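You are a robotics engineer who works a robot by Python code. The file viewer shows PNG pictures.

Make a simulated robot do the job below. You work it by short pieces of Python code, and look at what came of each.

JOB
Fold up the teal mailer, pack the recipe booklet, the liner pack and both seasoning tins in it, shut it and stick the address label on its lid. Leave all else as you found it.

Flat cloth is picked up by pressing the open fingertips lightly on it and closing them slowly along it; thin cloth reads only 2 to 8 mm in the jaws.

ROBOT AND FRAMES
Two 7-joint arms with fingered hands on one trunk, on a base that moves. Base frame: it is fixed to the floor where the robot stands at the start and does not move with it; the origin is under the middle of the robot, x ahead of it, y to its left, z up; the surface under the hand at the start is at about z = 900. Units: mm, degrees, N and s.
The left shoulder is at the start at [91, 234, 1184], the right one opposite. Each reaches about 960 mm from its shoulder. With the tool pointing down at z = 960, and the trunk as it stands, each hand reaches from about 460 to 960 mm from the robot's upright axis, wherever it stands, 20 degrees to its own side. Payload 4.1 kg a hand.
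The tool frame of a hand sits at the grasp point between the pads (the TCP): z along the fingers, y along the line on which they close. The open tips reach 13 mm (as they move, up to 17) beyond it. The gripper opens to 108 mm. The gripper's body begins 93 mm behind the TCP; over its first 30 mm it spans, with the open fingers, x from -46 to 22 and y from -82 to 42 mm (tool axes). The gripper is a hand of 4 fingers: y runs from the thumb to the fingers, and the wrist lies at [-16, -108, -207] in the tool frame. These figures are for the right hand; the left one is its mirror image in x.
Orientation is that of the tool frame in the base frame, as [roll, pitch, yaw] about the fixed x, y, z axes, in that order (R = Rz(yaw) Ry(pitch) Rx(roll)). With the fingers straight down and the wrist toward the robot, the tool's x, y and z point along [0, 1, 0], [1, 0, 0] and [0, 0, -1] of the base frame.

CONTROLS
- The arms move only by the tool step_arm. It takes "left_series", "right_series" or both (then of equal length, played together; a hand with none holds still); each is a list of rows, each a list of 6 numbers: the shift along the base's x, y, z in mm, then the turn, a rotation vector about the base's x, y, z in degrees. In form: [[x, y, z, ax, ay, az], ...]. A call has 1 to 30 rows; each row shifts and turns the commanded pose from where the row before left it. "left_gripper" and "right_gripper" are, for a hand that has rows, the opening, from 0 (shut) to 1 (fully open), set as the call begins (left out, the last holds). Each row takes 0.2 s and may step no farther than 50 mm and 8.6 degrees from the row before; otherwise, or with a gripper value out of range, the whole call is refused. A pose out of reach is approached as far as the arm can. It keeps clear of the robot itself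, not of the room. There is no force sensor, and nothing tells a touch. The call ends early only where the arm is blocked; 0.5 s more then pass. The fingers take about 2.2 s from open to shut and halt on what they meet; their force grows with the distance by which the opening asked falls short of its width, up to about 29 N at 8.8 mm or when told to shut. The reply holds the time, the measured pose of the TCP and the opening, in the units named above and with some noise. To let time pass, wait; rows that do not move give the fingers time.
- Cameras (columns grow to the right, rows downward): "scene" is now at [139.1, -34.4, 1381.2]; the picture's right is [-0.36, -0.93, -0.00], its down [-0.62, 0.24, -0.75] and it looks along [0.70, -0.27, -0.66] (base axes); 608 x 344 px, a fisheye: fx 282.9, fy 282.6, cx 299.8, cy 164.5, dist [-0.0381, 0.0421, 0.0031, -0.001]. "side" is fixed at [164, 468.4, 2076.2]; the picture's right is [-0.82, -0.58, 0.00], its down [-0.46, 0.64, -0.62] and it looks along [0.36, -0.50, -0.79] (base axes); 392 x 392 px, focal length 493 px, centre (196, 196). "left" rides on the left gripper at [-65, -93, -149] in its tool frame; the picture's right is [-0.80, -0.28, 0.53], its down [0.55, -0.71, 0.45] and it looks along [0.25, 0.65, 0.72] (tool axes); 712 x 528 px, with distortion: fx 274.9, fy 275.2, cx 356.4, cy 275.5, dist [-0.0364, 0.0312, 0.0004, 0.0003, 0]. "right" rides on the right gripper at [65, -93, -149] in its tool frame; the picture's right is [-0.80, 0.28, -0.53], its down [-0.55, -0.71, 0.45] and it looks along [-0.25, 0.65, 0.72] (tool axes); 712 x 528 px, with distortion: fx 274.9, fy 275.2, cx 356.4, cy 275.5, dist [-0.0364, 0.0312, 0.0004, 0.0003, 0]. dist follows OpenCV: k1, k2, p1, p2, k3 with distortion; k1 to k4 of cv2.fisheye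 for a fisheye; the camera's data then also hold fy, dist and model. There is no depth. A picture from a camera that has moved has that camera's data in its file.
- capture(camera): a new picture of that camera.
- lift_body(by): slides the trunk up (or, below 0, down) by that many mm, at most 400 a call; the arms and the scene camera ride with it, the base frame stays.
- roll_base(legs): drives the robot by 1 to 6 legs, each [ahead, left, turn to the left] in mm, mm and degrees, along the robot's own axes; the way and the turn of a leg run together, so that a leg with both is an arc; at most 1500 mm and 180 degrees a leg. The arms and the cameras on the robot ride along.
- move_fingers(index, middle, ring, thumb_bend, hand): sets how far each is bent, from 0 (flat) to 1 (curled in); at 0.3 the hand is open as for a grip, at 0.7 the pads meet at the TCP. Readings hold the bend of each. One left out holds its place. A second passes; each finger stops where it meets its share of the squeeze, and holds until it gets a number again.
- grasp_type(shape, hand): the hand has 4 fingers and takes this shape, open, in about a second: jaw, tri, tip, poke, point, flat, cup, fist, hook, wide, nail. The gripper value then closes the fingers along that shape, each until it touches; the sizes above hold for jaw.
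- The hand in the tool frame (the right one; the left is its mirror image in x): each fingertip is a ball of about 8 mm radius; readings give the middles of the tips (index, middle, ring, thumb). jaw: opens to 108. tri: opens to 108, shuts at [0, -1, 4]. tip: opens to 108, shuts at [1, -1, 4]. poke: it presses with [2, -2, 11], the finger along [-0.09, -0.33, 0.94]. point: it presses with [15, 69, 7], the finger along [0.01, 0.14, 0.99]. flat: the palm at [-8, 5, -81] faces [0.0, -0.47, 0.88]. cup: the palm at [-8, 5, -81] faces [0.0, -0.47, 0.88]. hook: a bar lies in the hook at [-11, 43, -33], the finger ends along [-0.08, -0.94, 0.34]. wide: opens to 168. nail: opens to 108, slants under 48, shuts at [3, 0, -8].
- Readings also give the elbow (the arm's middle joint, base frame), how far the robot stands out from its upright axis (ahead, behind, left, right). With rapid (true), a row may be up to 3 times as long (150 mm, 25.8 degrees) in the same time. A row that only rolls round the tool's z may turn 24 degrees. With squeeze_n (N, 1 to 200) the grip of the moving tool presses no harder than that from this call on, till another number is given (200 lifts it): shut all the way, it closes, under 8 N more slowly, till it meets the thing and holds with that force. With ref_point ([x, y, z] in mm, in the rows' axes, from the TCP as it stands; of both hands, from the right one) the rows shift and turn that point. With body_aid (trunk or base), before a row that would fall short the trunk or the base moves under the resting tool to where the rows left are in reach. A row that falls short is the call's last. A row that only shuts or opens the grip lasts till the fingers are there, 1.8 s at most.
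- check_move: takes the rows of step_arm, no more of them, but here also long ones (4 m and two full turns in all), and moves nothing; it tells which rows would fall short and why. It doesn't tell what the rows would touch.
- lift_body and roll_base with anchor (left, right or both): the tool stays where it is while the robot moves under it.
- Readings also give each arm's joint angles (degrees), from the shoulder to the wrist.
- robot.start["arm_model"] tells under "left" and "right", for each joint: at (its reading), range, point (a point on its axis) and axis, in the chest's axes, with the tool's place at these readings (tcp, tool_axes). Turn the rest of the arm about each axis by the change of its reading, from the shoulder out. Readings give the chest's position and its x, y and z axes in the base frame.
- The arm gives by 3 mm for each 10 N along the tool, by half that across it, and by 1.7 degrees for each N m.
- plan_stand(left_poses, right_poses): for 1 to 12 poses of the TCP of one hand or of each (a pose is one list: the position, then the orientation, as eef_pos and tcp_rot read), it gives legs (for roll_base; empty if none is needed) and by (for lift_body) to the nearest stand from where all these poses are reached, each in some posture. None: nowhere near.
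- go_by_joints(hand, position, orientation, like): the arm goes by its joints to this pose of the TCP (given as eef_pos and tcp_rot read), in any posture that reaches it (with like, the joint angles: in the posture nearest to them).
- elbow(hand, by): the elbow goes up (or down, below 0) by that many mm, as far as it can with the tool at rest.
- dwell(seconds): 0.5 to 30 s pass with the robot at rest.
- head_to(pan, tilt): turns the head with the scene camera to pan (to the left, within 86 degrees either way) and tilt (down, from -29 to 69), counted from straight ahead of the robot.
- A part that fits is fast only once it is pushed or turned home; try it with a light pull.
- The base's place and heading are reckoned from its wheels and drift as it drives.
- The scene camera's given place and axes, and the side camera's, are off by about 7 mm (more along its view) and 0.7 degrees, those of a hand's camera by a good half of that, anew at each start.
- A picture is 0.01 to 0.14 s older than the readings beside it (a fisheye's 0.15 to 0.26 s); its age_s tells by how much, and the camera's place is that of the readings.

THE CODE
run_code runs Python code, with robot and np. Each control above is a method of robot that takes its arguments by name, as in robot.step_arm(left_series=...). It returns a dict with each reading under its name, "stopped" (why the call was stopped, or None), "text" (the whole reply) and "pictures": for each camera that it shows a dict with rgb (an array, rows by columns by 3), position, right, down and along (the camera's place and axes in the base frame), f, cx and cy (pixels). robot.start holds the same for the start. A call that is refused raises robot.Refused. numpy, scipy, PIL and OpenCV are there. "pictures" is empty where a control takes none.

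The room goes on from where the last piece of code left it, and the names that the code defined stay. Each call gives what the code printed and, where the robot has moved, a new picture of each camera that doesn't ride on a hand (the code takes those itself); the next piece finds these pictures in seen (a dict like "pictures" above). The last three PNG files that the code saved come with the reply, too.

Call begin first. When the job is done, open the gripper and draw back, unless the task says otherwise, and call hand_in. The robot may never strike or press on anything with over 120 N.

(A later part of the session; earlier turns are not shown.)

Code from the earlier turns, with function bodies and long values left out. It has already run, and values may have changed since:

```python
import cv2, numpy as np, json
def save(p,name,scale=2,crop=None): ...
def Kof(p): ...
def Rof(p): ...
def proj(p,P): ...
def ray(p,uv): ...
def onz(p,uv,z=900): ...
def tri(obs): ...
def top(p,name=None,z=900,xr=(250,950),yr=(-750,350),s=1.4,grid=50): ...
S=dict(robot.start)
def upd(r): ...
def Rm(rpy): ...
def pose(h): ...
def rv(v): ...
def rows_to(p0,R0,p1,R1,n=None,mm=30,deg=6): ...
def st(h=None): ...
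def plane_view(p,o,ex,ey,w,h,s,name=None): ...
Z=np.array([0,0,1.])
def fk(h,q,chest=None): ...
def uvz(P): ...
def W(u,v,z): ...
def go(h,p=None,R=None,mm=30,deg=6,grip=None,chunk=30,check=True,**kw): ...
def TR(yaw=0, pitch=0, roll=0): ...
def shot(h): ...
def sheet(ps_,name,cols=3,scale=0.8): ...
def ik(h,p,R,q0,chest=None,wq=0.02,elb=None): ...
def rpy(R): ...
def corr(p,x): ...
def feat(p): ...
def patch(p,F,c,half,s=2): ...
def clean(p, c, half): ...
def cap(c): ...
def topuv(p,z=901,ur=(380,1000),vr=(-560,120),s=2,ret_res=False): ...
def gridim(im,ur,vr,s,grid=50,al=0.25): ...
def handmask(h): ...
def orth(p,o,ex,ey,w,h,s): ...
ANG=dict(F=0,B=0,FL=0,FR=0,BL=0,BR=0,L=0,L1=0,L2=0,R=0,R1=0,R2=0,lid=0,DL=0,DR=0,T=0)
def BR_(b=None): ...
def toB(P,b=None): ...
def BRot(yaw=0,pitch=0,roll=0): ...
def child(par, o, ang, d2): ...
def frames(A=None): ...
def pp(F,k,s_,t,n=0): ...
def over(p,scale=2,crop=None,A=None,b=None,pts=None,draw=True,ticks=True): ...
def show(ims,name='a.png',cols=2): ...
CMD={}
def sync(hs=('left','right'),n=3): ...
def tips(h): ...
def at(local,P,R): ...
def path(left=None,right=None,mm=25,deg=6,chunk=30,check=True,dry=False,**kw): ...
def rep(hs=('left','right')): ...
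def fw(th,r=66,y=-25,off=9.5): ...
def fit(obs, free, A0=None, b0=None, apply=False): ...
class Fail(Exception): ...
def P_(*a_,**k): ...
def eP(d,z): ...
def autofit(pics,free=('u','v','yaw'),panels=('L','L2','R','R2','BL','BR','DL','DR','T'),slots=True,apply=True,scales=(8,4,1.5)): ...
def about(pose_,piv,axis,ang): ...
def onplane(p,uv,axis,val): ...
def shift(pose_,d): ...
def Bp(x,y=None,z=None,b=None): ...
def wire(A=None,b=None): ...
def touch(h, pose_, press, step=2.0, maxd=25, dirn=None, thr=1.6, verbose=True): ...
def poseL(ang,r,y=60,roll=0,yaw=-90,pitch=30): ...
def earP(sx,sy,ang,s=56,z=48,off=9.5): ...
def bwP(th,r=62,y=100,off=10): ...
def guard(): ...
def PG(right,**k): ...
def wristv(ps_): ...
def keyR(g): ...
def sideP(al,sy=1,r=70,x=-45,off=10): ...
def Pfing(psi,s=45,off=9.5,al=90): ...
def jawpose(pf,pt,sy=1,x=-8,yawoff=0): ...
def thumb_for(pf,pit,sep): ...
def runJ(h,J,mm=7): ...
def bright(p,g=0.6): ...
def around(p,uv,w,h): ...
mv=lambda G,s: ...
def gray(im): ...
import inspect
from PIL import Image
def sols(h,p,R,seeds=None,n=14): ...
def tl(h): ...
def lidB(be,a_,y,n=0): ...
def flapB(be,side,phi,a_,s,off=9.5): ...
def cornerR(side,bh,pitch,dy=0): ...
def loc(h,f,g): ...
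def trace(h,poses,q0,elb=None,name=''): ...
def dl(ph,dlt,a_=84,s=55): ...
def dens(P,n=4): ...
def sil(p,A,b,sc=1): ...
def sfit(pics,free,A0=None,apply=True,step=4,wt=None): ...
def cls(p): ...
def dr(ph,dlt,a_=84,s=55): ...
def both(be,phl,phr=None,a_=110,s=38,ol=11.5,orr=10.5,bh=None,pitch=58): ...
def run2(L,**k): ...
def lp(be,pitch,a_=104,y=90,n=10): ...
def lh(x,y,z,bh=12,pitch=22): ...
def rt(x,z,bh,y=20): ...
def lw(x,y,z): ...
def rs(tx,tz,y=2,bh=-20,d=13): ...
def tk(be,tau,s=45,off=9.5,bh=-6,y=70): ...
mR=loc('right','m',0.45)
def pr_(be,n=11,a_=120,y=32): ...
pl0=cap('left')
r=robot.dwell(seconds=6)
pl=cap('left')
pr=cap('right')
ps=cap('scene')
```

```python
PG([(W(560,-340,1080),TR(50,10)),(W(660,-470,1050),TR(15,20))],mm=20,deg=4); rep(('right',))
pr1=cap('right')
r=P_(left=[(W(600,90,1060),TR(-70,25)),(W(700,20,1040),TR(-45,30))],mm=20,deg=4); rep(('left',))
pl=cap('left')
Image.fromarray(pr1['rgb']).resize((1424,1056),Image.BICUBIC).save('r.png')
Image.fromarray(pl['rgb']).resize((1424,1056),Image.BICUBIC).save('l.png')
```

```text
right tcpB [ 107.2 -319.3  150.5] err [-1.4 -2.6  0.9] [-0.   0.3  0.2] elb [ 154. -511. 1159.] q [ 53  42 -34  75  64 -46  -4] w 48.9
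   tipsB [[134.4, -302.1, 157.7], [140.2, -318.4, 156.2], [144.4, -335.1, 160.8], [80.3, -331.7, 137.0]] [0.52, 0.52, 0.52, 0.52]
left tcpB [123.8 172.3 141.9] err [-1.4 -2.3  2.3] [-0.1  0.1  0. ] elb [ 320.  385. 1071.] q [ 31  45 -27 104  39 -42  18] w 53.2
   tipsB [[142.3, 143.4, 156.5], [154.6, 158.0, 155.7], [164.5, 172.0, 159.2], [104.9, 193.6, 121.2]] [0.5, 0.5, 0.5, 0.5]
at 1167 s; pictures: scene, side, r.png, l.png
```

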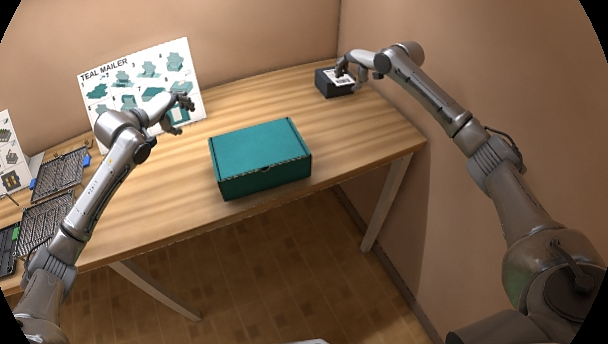

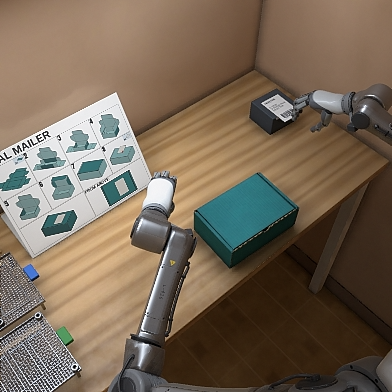

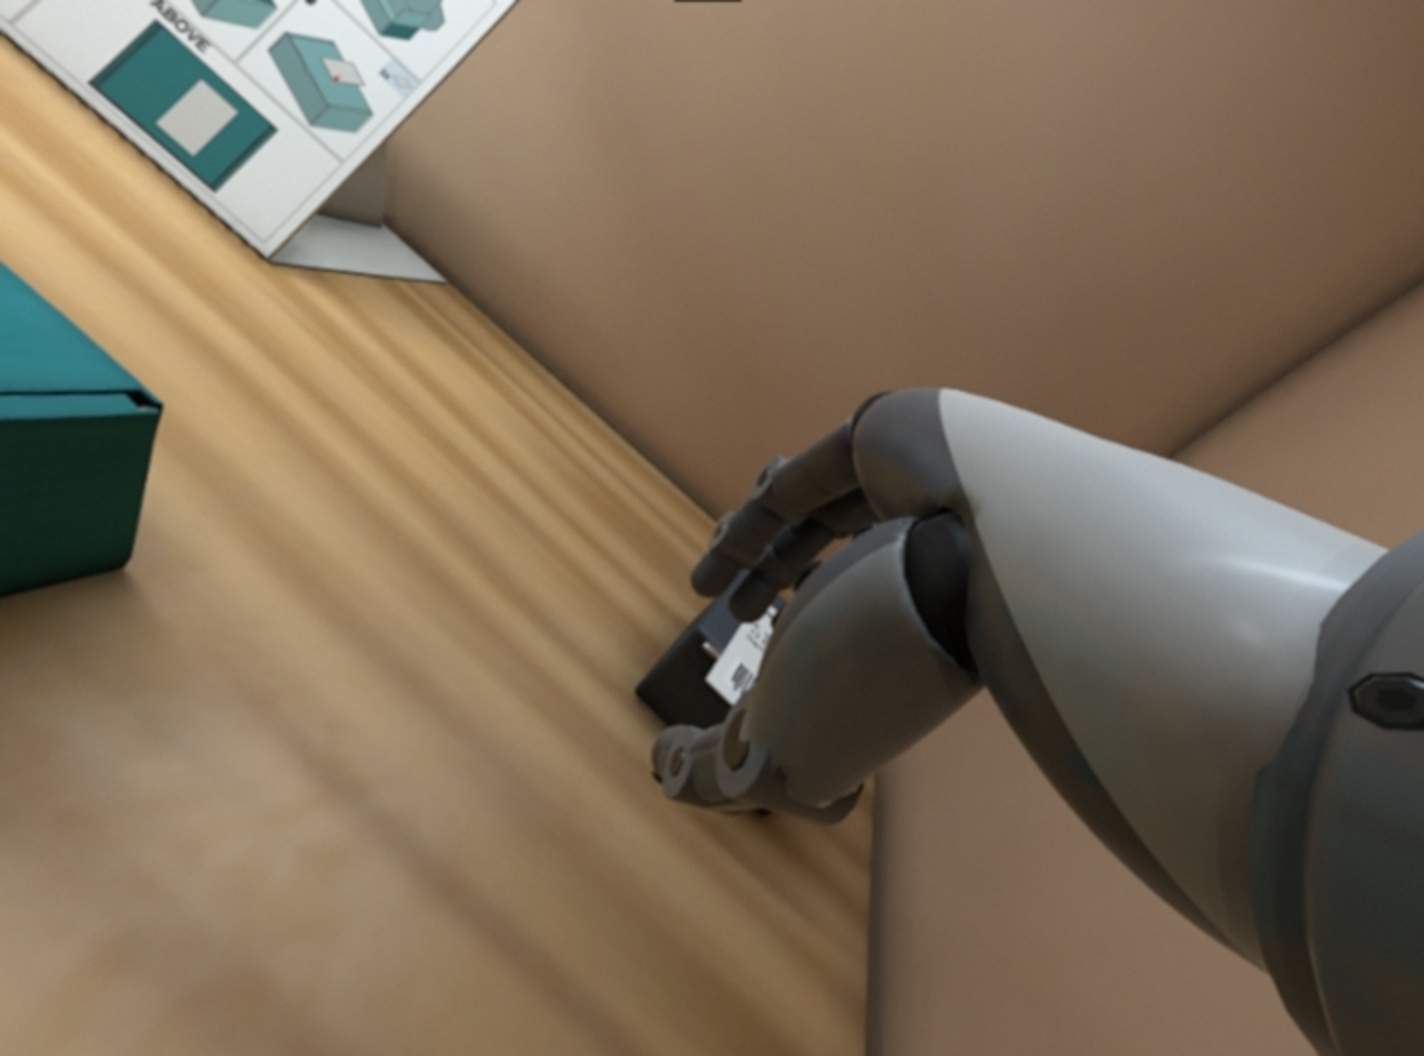

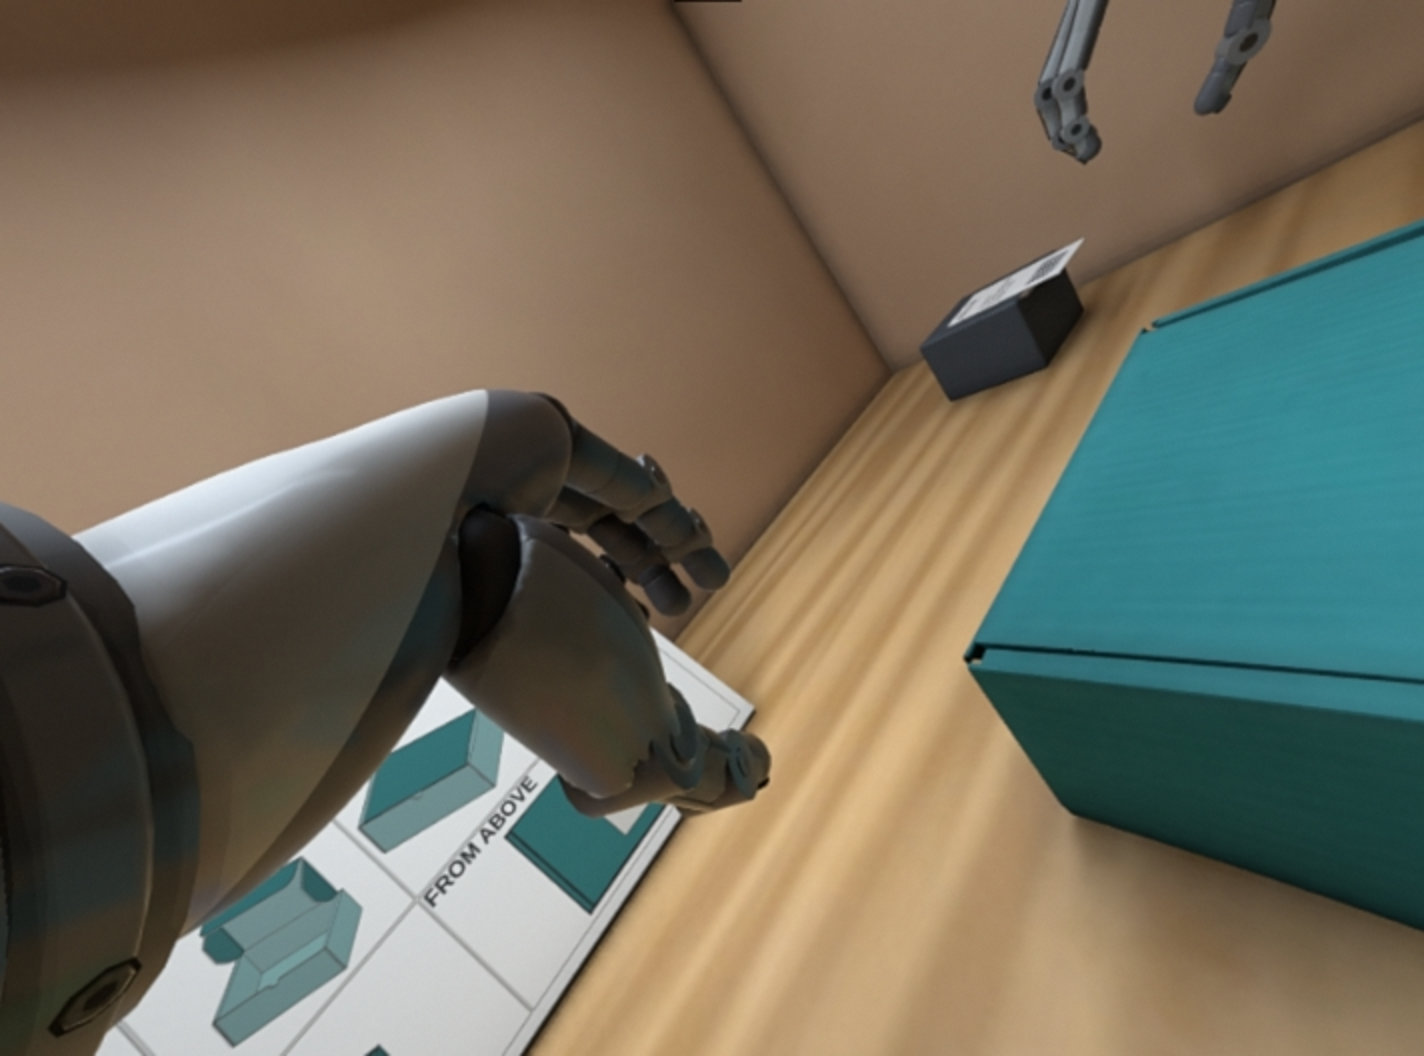

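```python
PG([(W(690,-545,1050),TR(-15,15))],mm=20,deg=4); rep(('right',))
pr2=cap('right')
r=P_(left=[(W(720,110,1050),TR(-15,25)),(W(765,125,1020),TR(5,25))],mm=20,deg=4); rep(('left',))
pl=cap('left')
Image.fromarray(pr2['rgb']).resize((1424,1056),Image.BICUBIC).save('r.png')
Image.fromarray(pl['rgb']).resize((1424,1056),Image.BICUBIC).save('l.png')
```

```text
right tcpB [ 142.2 -391.5  150.7] err [ 0.2 -1.3  1.1] [0.1 0.2 0. ] elb [ 196. -472. 1162.] q [ 58  35 -35  61  34 -52  28] w 48.9
   tipsB [[174.9, -390.4, 155.2], [171.6, -407.4, 153.7], [167.2, -424.1, 158.3], [111.8, -388.5, 139.8]] [0.52, 0.52, 0.52, 0.52]
left tcpB [184.8 282.6 122.1] err [-0.4  0.   2.5] [ 0.3 -0.   0. ] elb [ 322.  300. 1028.] q [ 33  29 -20  92  -7 -70  51] w 53.6
   tipsB [[220.0, 278.2, 133.7], [216.6, 297.0, 133.1], [212.6, 313.6, 136.9], [154.6, 281.7, 104.0]] [0.5, 0.5, 0.5, 0.5]
at 1172 s; pictures: scene, side, r.png, l.png
```

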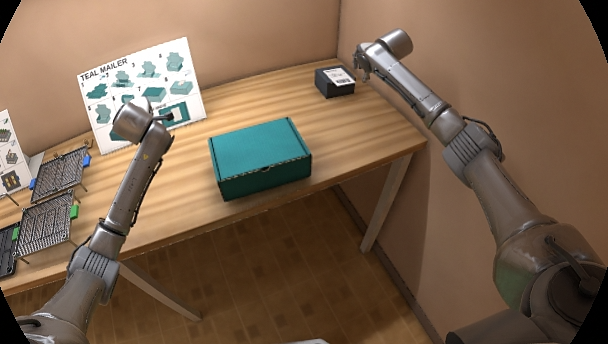

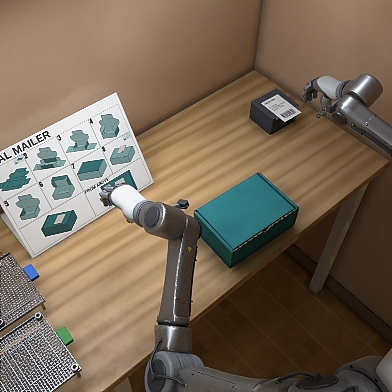

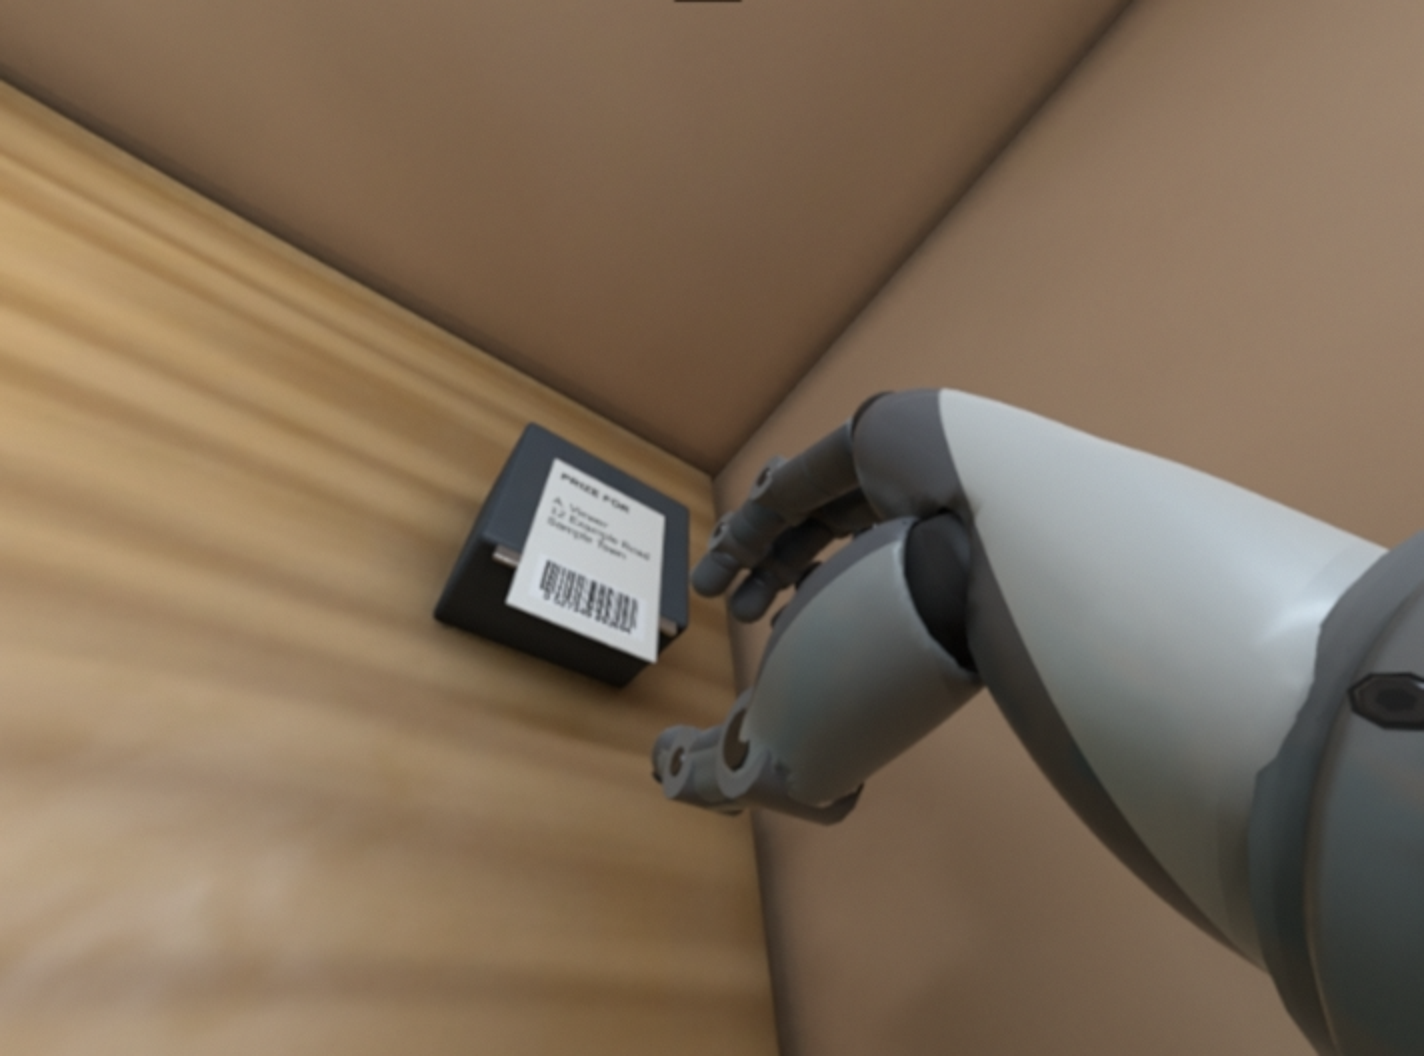

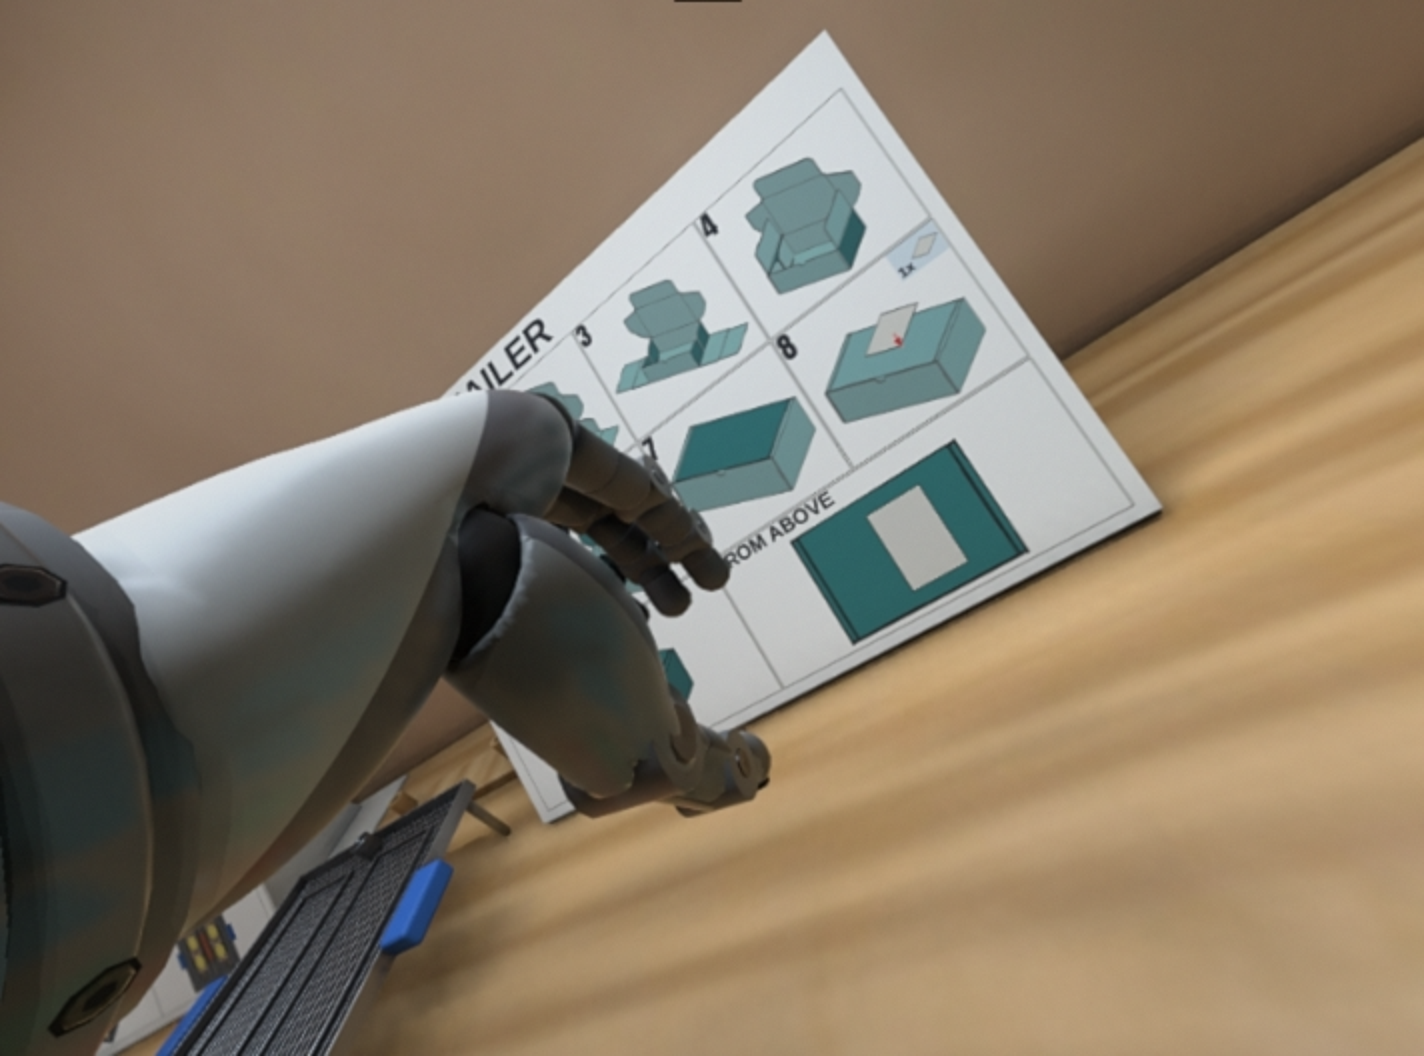

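```python
def nrm(p,uv):
    d=ray(p,np.array(uv,float))[0]; return [d@p['right']/(d@p['along']),d@p['down']/(d@p['along'])]
cv=lambda L:np.array([nrm(pl,((x-0.5)/2,(y-0.5)/2)) for x,y in L],np.float32)
Hm=cv2.getPerspectiveTransform(cv([(791,541),(955,440),(1028,551),(854,644)]),np.array([(82,123),(82,-123),(-82,-123),(-82,123)],np.float32))
L=cv2.perspectiveTransform(cv([(867,515),(920,486),(967,562),(918,591)])[None],Hm)[0]; print(L.round(1),L.mean(0))
psheet=pl
r=P_(left=[(W(700,110,1070),TR(-30,20)),(W(640,120,1080),TR(-70,15))],mm=22,deg=4); rep(('left',))
PG([(W(700,-560,1010),TR(-25,30))],mm=15,deg=4); rep(('right',))
pr3=cap('right'); pd=cap('side'); ps=cap('scene')
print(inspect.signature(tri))
show([over(pr2,scale=6,crop=(205,200,360,355),draw=False),over(pr3,scale=4,crop=(130,170,370,410),draw=False),over(psheet,scale=6,crop=(380,130,535,330),draw=False),over(pd,scale=12,crop=(240,80,315,145),draw=False)],cols=2)
```

```text
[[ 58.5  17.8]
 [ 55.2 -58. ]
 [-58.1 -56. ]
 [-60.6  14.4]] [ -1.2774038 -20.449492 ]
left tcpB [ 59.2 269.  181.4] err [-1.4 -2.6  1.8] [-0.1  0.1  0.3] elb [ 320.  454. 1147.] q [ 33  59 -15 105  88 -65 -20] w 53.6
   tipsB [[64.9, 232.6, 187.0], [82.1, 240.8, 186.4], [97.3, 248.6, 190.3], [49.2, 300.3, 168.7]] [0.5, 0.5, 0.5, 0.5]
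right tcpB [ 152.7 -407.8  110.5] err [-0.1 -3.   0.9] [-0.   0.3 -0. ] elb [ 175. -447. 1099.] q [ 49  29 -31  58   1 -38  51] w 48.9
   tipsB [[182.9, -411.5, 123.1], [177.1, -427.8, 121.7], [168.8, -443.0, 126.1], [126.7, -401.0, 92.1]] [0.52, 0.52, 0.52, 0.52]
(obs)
at 1180 s; pictures: scene, side
```

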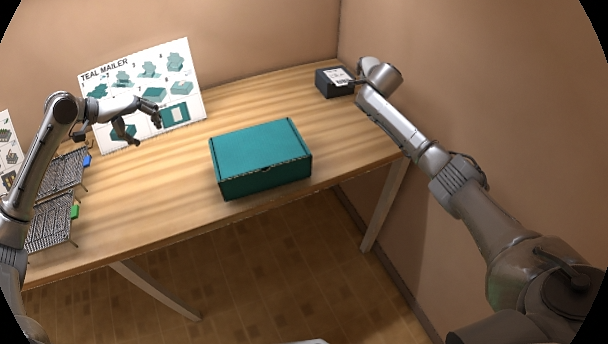

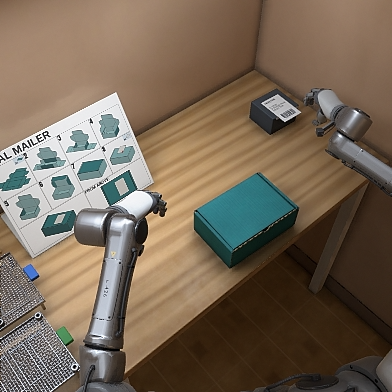

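```python
show([over(pr2,scale=6,crop=(205,200,360,355),draw=False),over(pr3,scale=4,crop=(130,170,370,400),draw=False)],cols=2)
show([over(psheet,scale=4.5,crop=(380,130,535,330),draw=False),over(pd,scale=12,crop=(240,80,315,145),draw=False)],name='b.png',cols=2)
```

```text
at 1180 s; pictures: a.png, b.png
```

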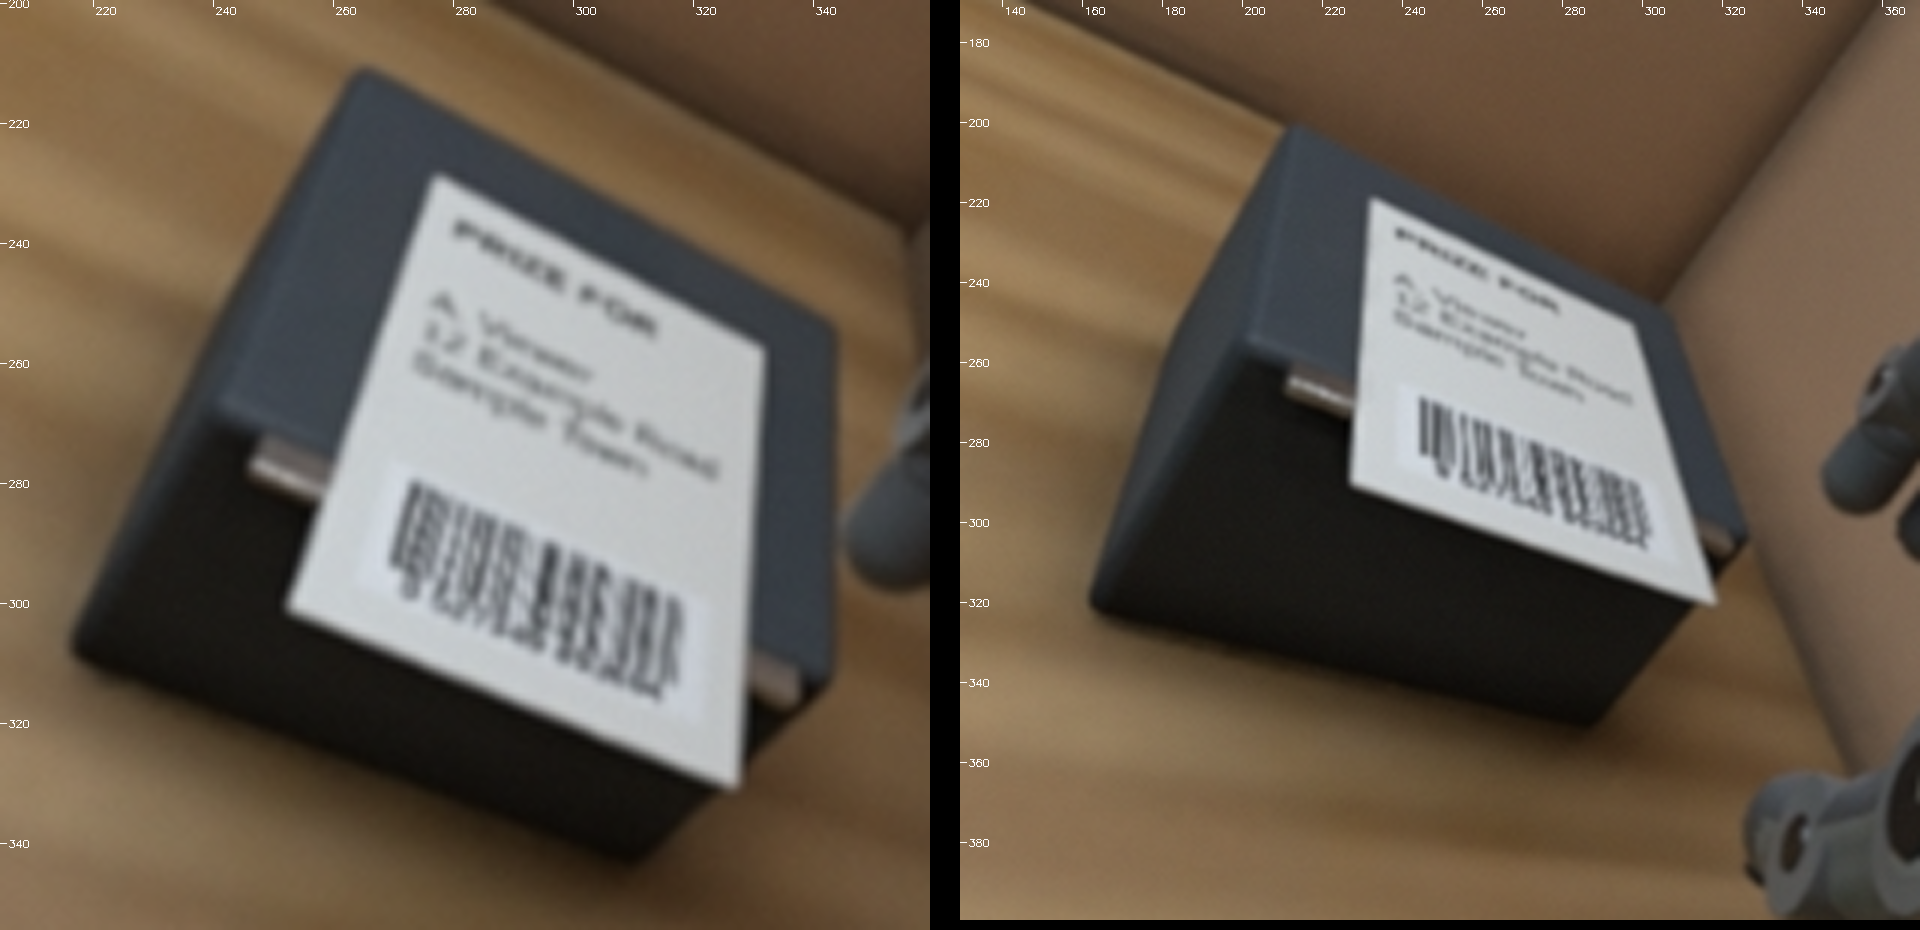

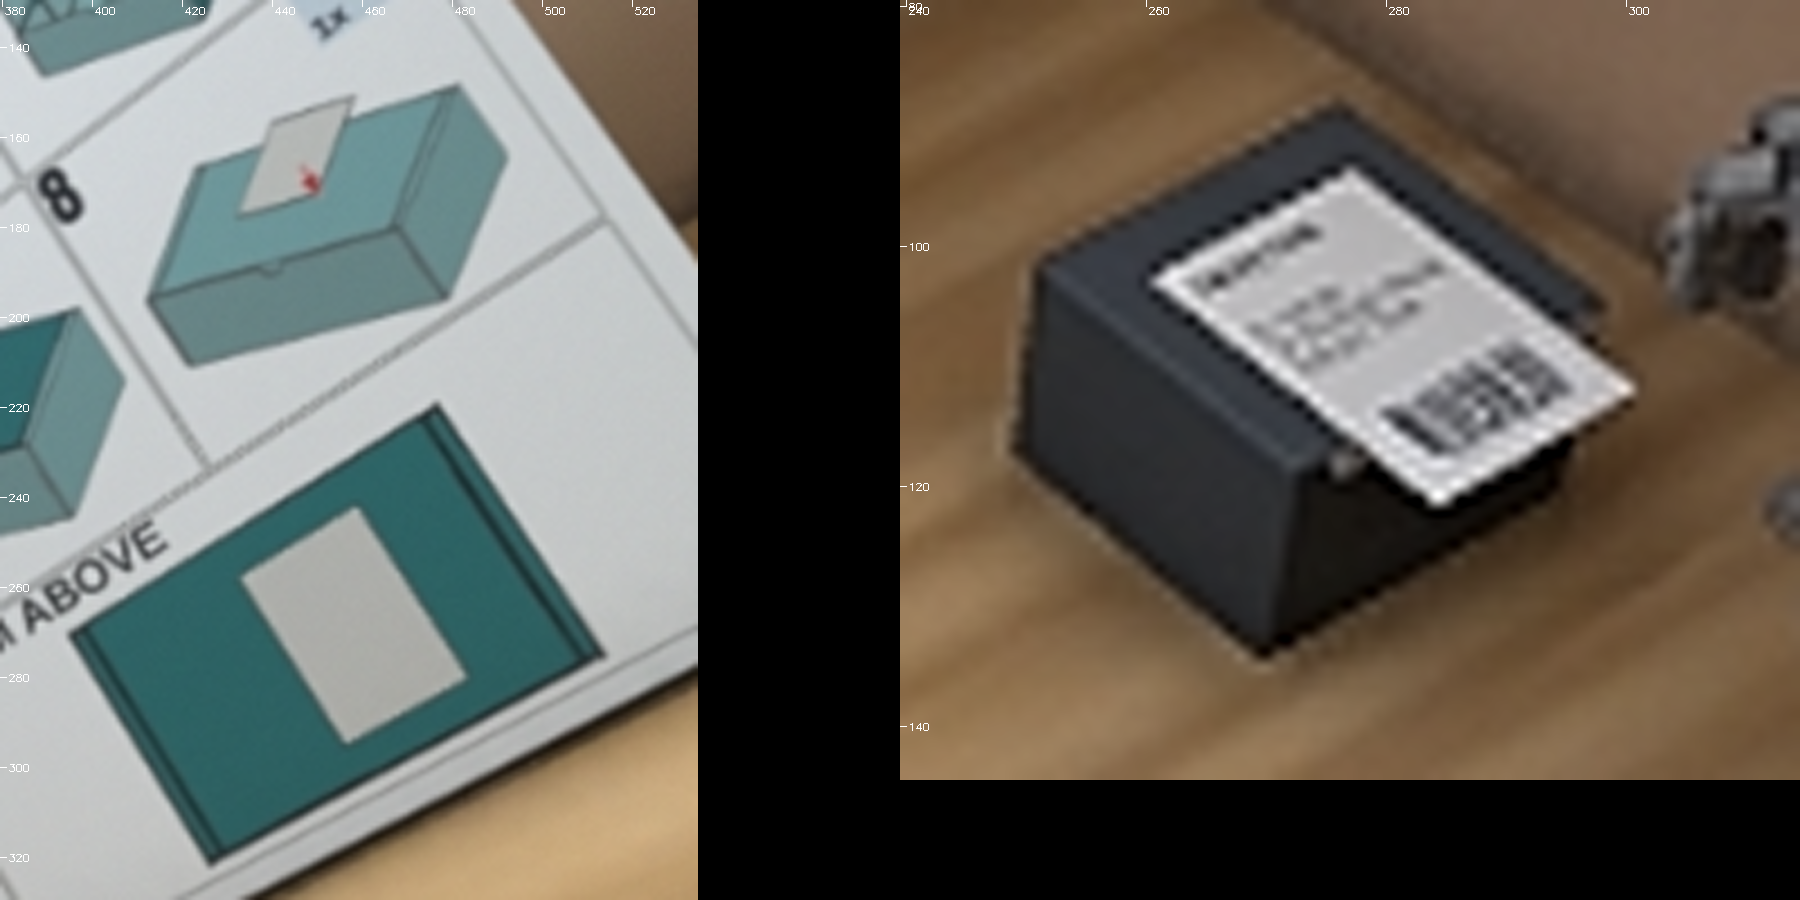

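```python
c2=lambda x,y:(205+x/6-0.5,200+y/6-0.5)
c3=lambda x,y:(130+(x-960)/4-0.5,170+y/4-0.5)
c4=lambda x,y:(240+(x-900)/12-0.5,80+y/12-0.5)
pts={'farL':((434,172),(1371,197),(1146,279)),'farR':((767,347),(1634,324),(1354,167)),'nearR':((741,791),(1718,605),(1640,388)),'nearL':((284,609),(1349,485),(1438,509)),
'dTopFL':((213,405),(1243,340),(1295,470)),'dBotFL':((70,648),(1088,602),(1262,660)),'dBotFR':((634,866),(1592,728),(1570,490)),'barL':((248,466),(1286,386),(1335,470))}
LP={}
for k,(a2,a3,a4) in pts.items():
    X,res=tri([(pr2,c2(*a2)),(pr3,c3(*a3)),(pd,c4(*a4))]); X2,res2=tri([(pr2,c2(*a2)),(pr3,c3(*a3))]); LP[k]=X
    print(k,uvz(X).round(1),res,'| right only',uvz(X2).round(1),res2)
print(np.linalg.norm(LP['farL']-LP['nearL']),np.linalg.norm(LP['nearR']-LP['nearL']))
```

```text
farL [ 865.5 -501.5  971.1] [0.7, 1.3, 1.1] | right only [ 859.  -500.6  975.1] [0.3, 0.3]
farR [ 860.  -579.   972.7] [0.8, 0.7, 0.6] | right only [ 857.5 -578.1  974.3] [0.6, 0.6]
nearR [ 746.  -574.8  970.6] [1.5, 1.0, 0.8] | right only [ 742.4 -572.4  973.9] [1.0, 1.0]
nearL [ 748.3 -495.6  971.4] [0.7, 0.8, 0.5] | right only [ 744.7 -494.7  974.9] [0.4, 0.4]
dTopFL [ 784.1 -477.4  969.6] [1.2, 0.6, 0.6] | right only [ 779.  -476.6  973.2] [0.5, 0.5]
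dBotFL [ 783.4 -476.6  899. ] [1.0, 0.8, 0.2] | right only [ 780.1 -476.2  902.7] [0.8, 0.8]
dBotFR [ 773.3 -592.   901.9] [0.6, 0.6, 0.3] | right only [ 773.5 -592.2  901.5] [0.6, 0.6]
barL [ 776.9 -486.   968.2] [1.9, 0.3, 1.6] | right only [ 770.2 -484.5  972.8] [0.3, 0.3]
117.42492835620101 79.22542716618877
at 1180 s; pictures: none, as the robot has not moved
```

```python
qR=S['right_joint angles']; print(qR)
trace('right',[(W(u,v,z),TR(yw,pt)) for u,v,z,yw,pt in [(690,-545,1000,-10,40),(700,-535,975,-2.5,56),(762,-535,972,-2.5,56),(700,-535,1030,-2.5,56),(600,-350,1070,-2.5,56),(530,-166,1060,-2.7,56),(522,-166,1005,-2.7,45)]],qR,name='label')
q,e=ik('right',W(762,-535,972),TR(-2.5,56),qR); print([uvz(j).round() for j in fk('right',q)[2]])
for s in sols('right',W(762,-535,972),TR(-2.5,56),n=12): print(*s)
print()
for s in sols('right',Bp(-44,-20,105),BRot(0,48),n=12): print(*s)
```

```text
[49.3, 28.6, -31.2, 57.7, 0.9, -38.2, 51.2]
label
  e0.0 [ 43  32 -32  59   2 -16  47] elb [ 142. -463. 1077.] wr [ 475. -523. 1089.]
  e0.0 [ 42  22 -20  44   4  14  29] elb [ 157. -414. 1050.] wr [ 467. -541. 1001.]
  e10.1 [ 64  23 -86  21  88  30   9] elb [ 241. -393. 1145.] wr [ 523. -533. 1005.]
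  e0.1 [ 41  27 -19  62  40  -2  -3] elb [ 140. -442. 1056.] wr [ 467. -541. 1056.]
  e0.0 [ 22   2  -7 102   3 -29   3] elb [  73. -283.  946.] wr [ 367. -356. 1096.]
  e0.0 [  4 -22 -22 111 -21 -28  -1] elb [   1. -102.  943.] wr [ 297. -171. 1086.]
  e0.0 [  3 -22 -21 109 -21 -37  -1] elb [  -2. -101.  943.] wr [ 299. -172. 1075.]
[array([ -71., -164., 1292.]), array([ -72., -237., 1303.]), array([  18., -292., 1259.]), array([ 241., -393., 1145.]), array([ 331., -438., 1100.]), array([ 523., -533., 1005.]), array([ 578., -536., 1007.])]

[ 46.  34. -80. 107. -38. -68.  99.] [ 137. -466. 1076.] 37
[ 29.  25. -60. 106. -42. -56.  79.] [  74. -411.  989.] 38
[ 23.  19. -51. 106. -43. -51.  69.] [  48. -370.  958.] 38
[ 19.  14. -47. 106. -43. -47.  63.] [  34. -341.  943.] 37
[  2. -22. -21. 109. -21. -32.  -1.] [-10. -99. 942.] 1
[  2. -22. -21. 109. -21. -32.  -1.] [-10. -99. 942.] 1
[  2. -22. -21. 109. -20. -32.  -1.] [-10. -99. 942.] 1
[  5. -11. -27. 107. -31. -33.  20.] [  -9. -166.  923.] 12
at 1180 s; pictures: none, as the robot has not moved
```

```python
PG([(W(660,-535,1060),TR(-10,30))],mm=15,deg=4)
r=P_(left=[(W(620,130,1130),TR(-70,15))],mm=20,deg=4)
r=robot.lift_body(by=-130,anchor='both'); upd(r); print(r['stopped'],S['trunk travel left (down, up)']); sync(); rep()
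qR=S['right_joint angles']
trace('right',[(W(u,v,z),TR(yw,pt)) for u,v,z,yw,pt in [(670,-535,1020,-5,42),(700,-535,975,-2.5,55),(762,-535,972,-2.5,55),(700,-535,1030,-2.5,55),(600,-350,1070,-2.5,55),(530,-166,1060,-2.7,55),(522,-166,1005,-2.7,45)]],qR,name='label')
for s in sols('right',W(762,-535,972),TR(-2.5,55),n=12): print(*s)
```

```text
None [-667.0, 273.0]
left tcpB [ 37.4 279.6 231.9] err [ 0. -0. -0.] [-0.  0. -0.] elb [ 348.  466. 1114.] q [ 48  68 -10 106  99 -76 -10] w 53.6
   tipsB [[43.1, 243.1, 237.5], [60.4, 251.4, 236.9], [75.6, 259.2, 240.8], [27.4, 310.9, 219.2]] [0.5, 0.5, 0.5, 0.5]
right tcpB [ 110.2 -384.1  160.6] err [ 0.  -0.  -0.1] [-0. -0.  0.] elb [ 143. -537. 1063.] q [ 56  48 -35  84  34 -50  37] w 48.9
   tipsB [[140.4, -379.9, 173.1], [139.0, -397.2, 171.7], [134.8, -414.0, 176.0], [83.3, -384.1, 142.3]] [0.52, 0.52, 0.52, 0.52]
label
  e0.0 [ 47  43 -30  80  24 -30  34] elb [ 125. -518. 1001.] wr [ 450. -532. 1101.]
  e0.0 [ 43  32 -22  67  17  -8  25] elb [ 141. -465.  949.] wr [ 468. -541. 1005.]
  e0.0 [ 55  28 -31  45  24   3  24] elb [ 205. -438. 1000.] wr [ 530. -541. 1002.]
  e0.0 [ 46  35 -24  71  18 -13  29] elb [ 144. -483.  973.] wr [ 468. -541. 1060.]
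  e0.0 [ 34  24 -22 109  -5 -44  37] elb [ 113. -420.  888.] wr [ 368. -356. 1100.]
  e0.0 [ 30   5 -37 119 -29 -61  39] elb [ 115. -296.  838.] wr [ 298. -171. 1090.]
  e0.0 [ 28   6 -38 120 -24 -67  37] elb [ 103. -296.  832.] wr [ 299. -172. 1075.]
[  79.   38. -110.   26.  -93.  -27. -143.] [ 236. -463. 1135.] 24
[  68.   40.  -56.   33. -157.  -12. -128.] [ 213. -481. 1094.] 7
[  67.   39.  -53.   35. -162.  -11. -125.] [ 211. -482. 1090.] 2
[ 77.   3.  86.  46.  26. -47. -91.] [ 293. -307. 1075.] 26
[ 70.   3.  66.  48.  36. -43. -80.] [ 280. -311. 1039.] 26
[ 55.  28. -30.  46.  28.   2.  19.] [ 205. -439. 1000.] 44
[ 55.  27. -29.  40.   6.   6.  40.] [ 210. -431.  999.] 38
[ 56.  24. -22.  35. -16.  11.  55.] [ 216. -419.  997.] 33
[ 57.  20.  -4.  29. -46.  17.  68.] [ 227. -401.  997.] 27
[ 54.  22.  -7.  52.  59. -14. -31.] [ 211. -416.  985.] 45
at 1187 s; pictures: scene, side
```

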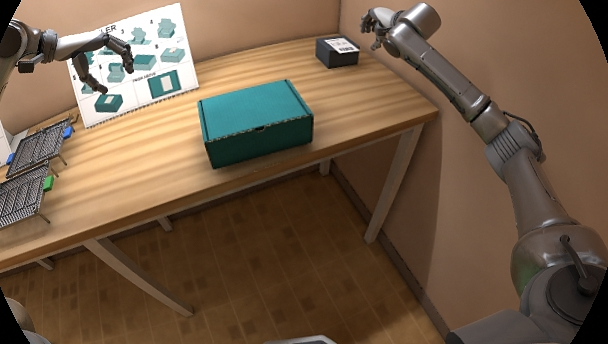

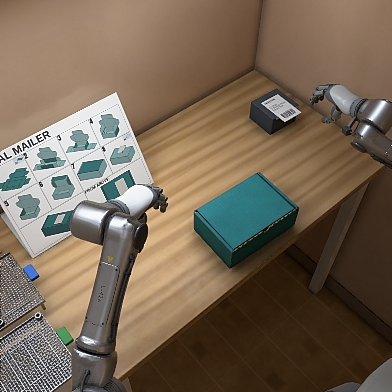

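```python
r=robot.grasp_type(shape='tri',hand='right'); upd(r)
RLb=TR(-2.5,55)
PG([(W(675,-535,1025),TR(-5,42)),(W(695,-535,990),RLb)],mm=10,deg=3,right_gripper=0.32); rep(('right',))
PG([(W(712,-535,974),RLb)],mm=8,deg=3); rep(('right',))
print([uvz(t).round(1) for t in tips('right')], uvz(fk('right',S['right_joint angles'])[2][5]).round())
pr=cap('right'); pd=cap('side')
def marks(p,P,scale,crop):
    im=over(p,scale=scale,crop=crop,draw=False); from PIL import ImageDraw; d=ImageDraw.Draw(im)
    for x,y in proj(p,np.array(P)):
        X,Y=(x+0.5-crop[0])*scale,(y+0.5-crop[1])*scale; d.ellipse([X-4,Y-4,X+4,Y+4],outline=(255,0,0))
    return im
show([marks(pr,[LP[k] for k in LP],3.2,(180,180,470,460)),over(pd,scale=7,crop=(240,70,375,190),draw=False)],cols=2)
```

```text
right tcpB [ 147.3 -380.7   88.7] err [ 0.7 -0.6 -0.9] [0.  0.1 0. ] elb [ 132. -478.  951.] q [ 43  33 -23  70  14  -9  31] w 34.5
   tipsB [[165.3, -370.1, 107.1], [165.4, -389.7, 107.1], [93.3, -407.6, 116.3], [135.1, -382.5, 65.9]] [0.57, 0.57, 0.95, 0.57]
right tcpB [ 166.3 -378.8   73.3] err [ 2.7  0.4 -0.3] [-0.  -0.1  0.1] elb [ 149. -464.  956.] q [ 45  31 -24  64  14  -6  29] w 34.5
   tipsB [[184.2, -368.2, 91.7], [184.3, -387.8, 91.7], [112.3, -405.8, 100.7], [154.1, -380.7, 50.4]] [0.57, 0.57, 0.95, 0.57]
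[array([ 733.1, -525. ,  992.1]), array([ 732.3, -544.6,  992.1]), array([ 659.5, -559.1, 1001.1]), array([ 702.5, -536. ,  950.8])] [ 478. -538. 1005.]
Traceback (most recent call last):
  File "code172", line 12, in <module>
    show([marks(pr,[LP[k] for k in LP],3.2,(180,180,470,460)),over(pd,scale=7,crop=(240,70,375,190),draw=False)],cols=2)
          ~~~~~^^^^^^^^^^^^^^^^^^^^^^^^^^^^^^^^^^^^^^^^^^^^^^
  File "code172", line 8, in marks
    im=over(p,scale=scale,crop=crop,draw=False); from PIL import ImageDraw; d=ImageDraw.Draw(im)
                                                                              ~~~~~~~~~~~~~~^^^^
AttributeError: 'numpy.ndarray' object has no attribute '_ensure_mutable'
at 1193 s; pictures: scene, side
```

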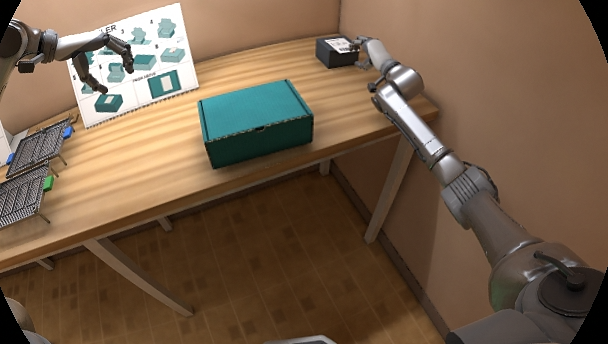

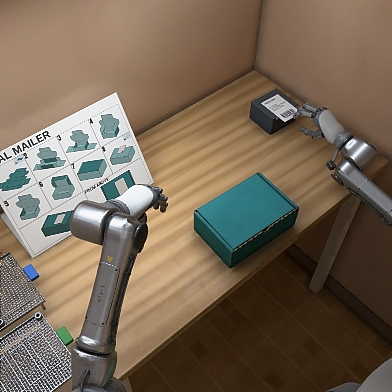

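```python
def marks(p,P,scale,crop):
    im=np.ascontiguousarray(over(p,scale=scale,crop=crop,draw=False))
    for x,y in proj(p,np.array(P)):
        cv2.circle(im,(int((x+0.5-crop[0])*scale),int((y+0.5-crop[1])*scale)),4,(255,0,0),1)
    return im
print(proj(pr,np.array([LP[k] for k in LP])).round(1))
show([marks(pr,[LP[k] for k in LP]+list(tips('right')),5,(260,260,460,430)),over(pd,scale=7,crop=(240,70,375,190),draw=False)],cols=2)
```

```text
[[291.4 281.7]
 [347.1 315.8]
 [380.4 344.1]
 [297.9 290.7]
 [273.9 275.8]
 [223.3 348.1]
 [342.3 409.9]
 [282.2 283.6]]
at 1193 s; pictures: a.png
```

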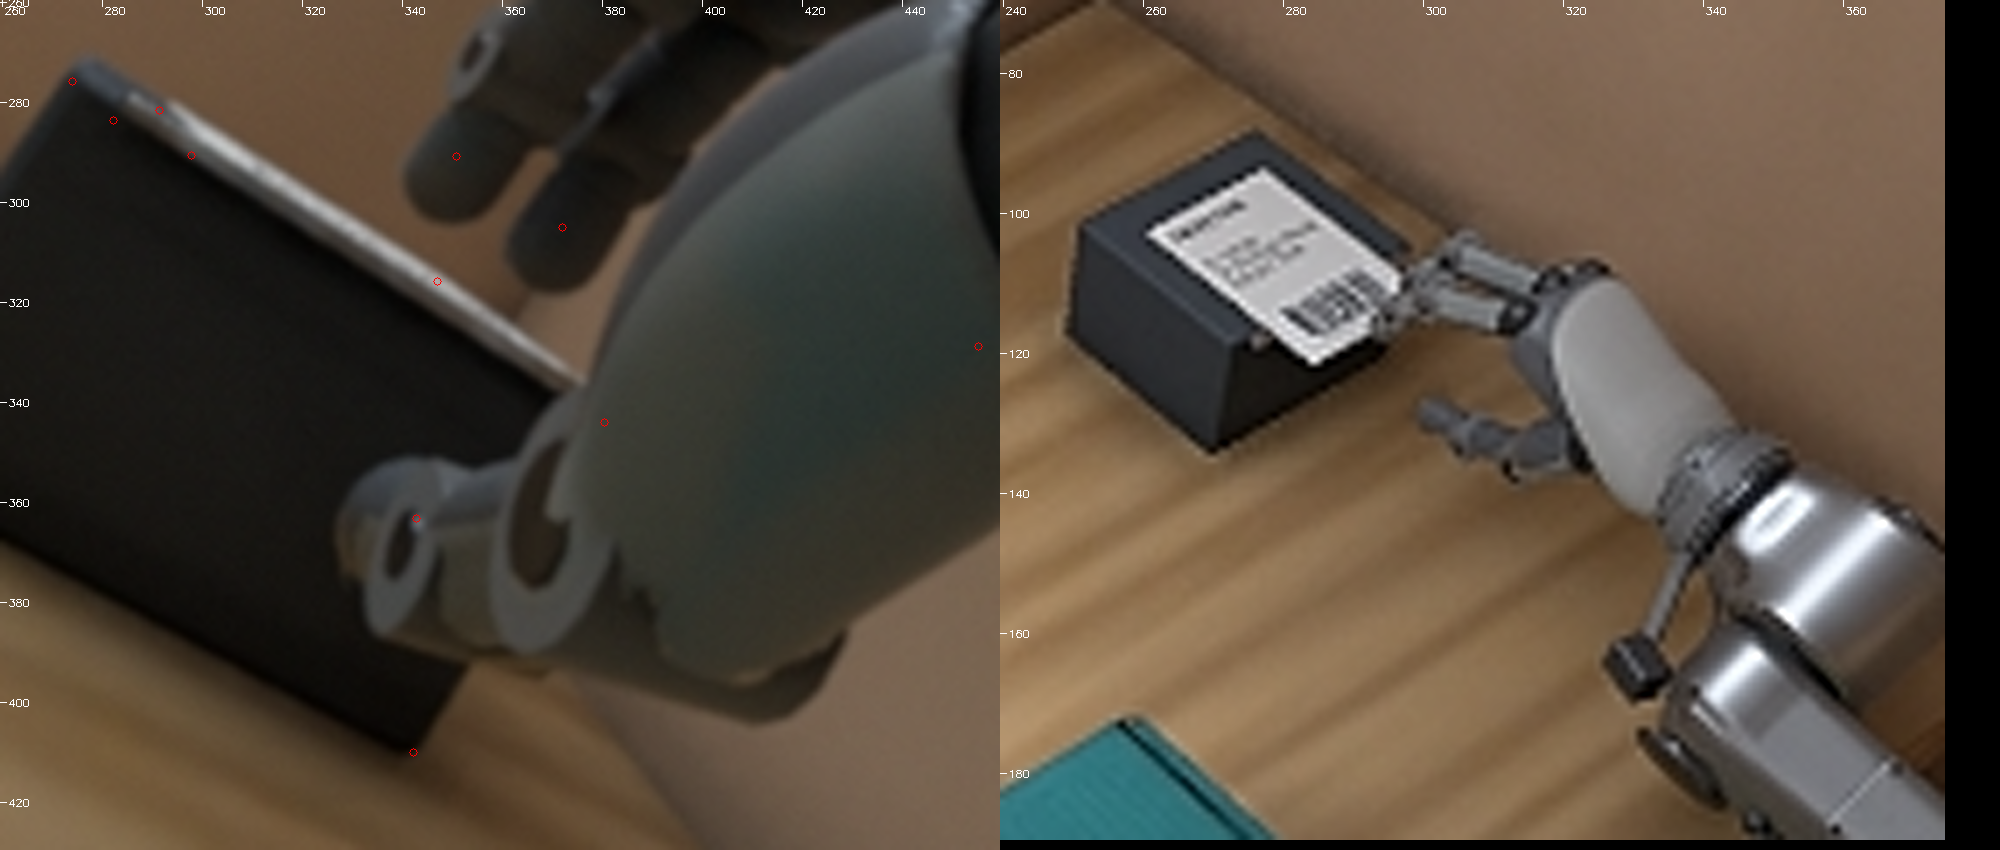

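```python
for k,uv in (('nearL',(298.1,287.1)),('farL',(293.1,279.7))):
    a2,a3,a4=pts[k]; X,res=tri([(pr2,c2(*a2)),(pr3,c3(*a3)),(pr,uv)]); print(k,uvz(X).round(1),res)
PG([(W(740,-535,975.5),RLb),(W(757,-535,975.5),RLb)],mm=5,deg=3); rep(('right',))
print([uvz(t).round(1) for t in tips('right')], uvz(fk('right',S['right_joint angles'])[2][5]).round())
pr=cap('right'); pd=cap('side'); ps=cap('scene')
show([marks(pr,[LP[k] for k in LP]+list(tips('right')),4,(220,230,460,440)),over(pd,scale=7,crop=(240,70,375,190),draw=False)],cols=2)
```

```text
nearL [ 745.6 -494.6  973.9] [0.7, 0.4, 0.7]
farL [ 860.6 -501.   974.2] [0.2, 0.4, 0.3]
right tcpB [ 209.6 -376.6   73. ] err [ 1.1  0.4 -2.1] [-0.  -0.1  0.1] elb [ 197. -443.  993.] q [ 53  28 -29  48  18   1  28] w 34.5
   tipsB [[227.6, -366.0, 91.4], [227.7, -385.6, 91.4], [155.6, -403.6, 100.4], [197.5, -378.5, 50.1]] [0.57, 0.57, 0.95, 0.57]
[array([ 776.5, -524.9,  991.8]), array([ 775.7, -544.5,  991.8]), array([ 702.9, -559. , 1000.8]), array([ 745.9, -535.9,  950.5])] [ 523. -538. 1006.]
at 1197 s; pictures: scene, side, a.png
```

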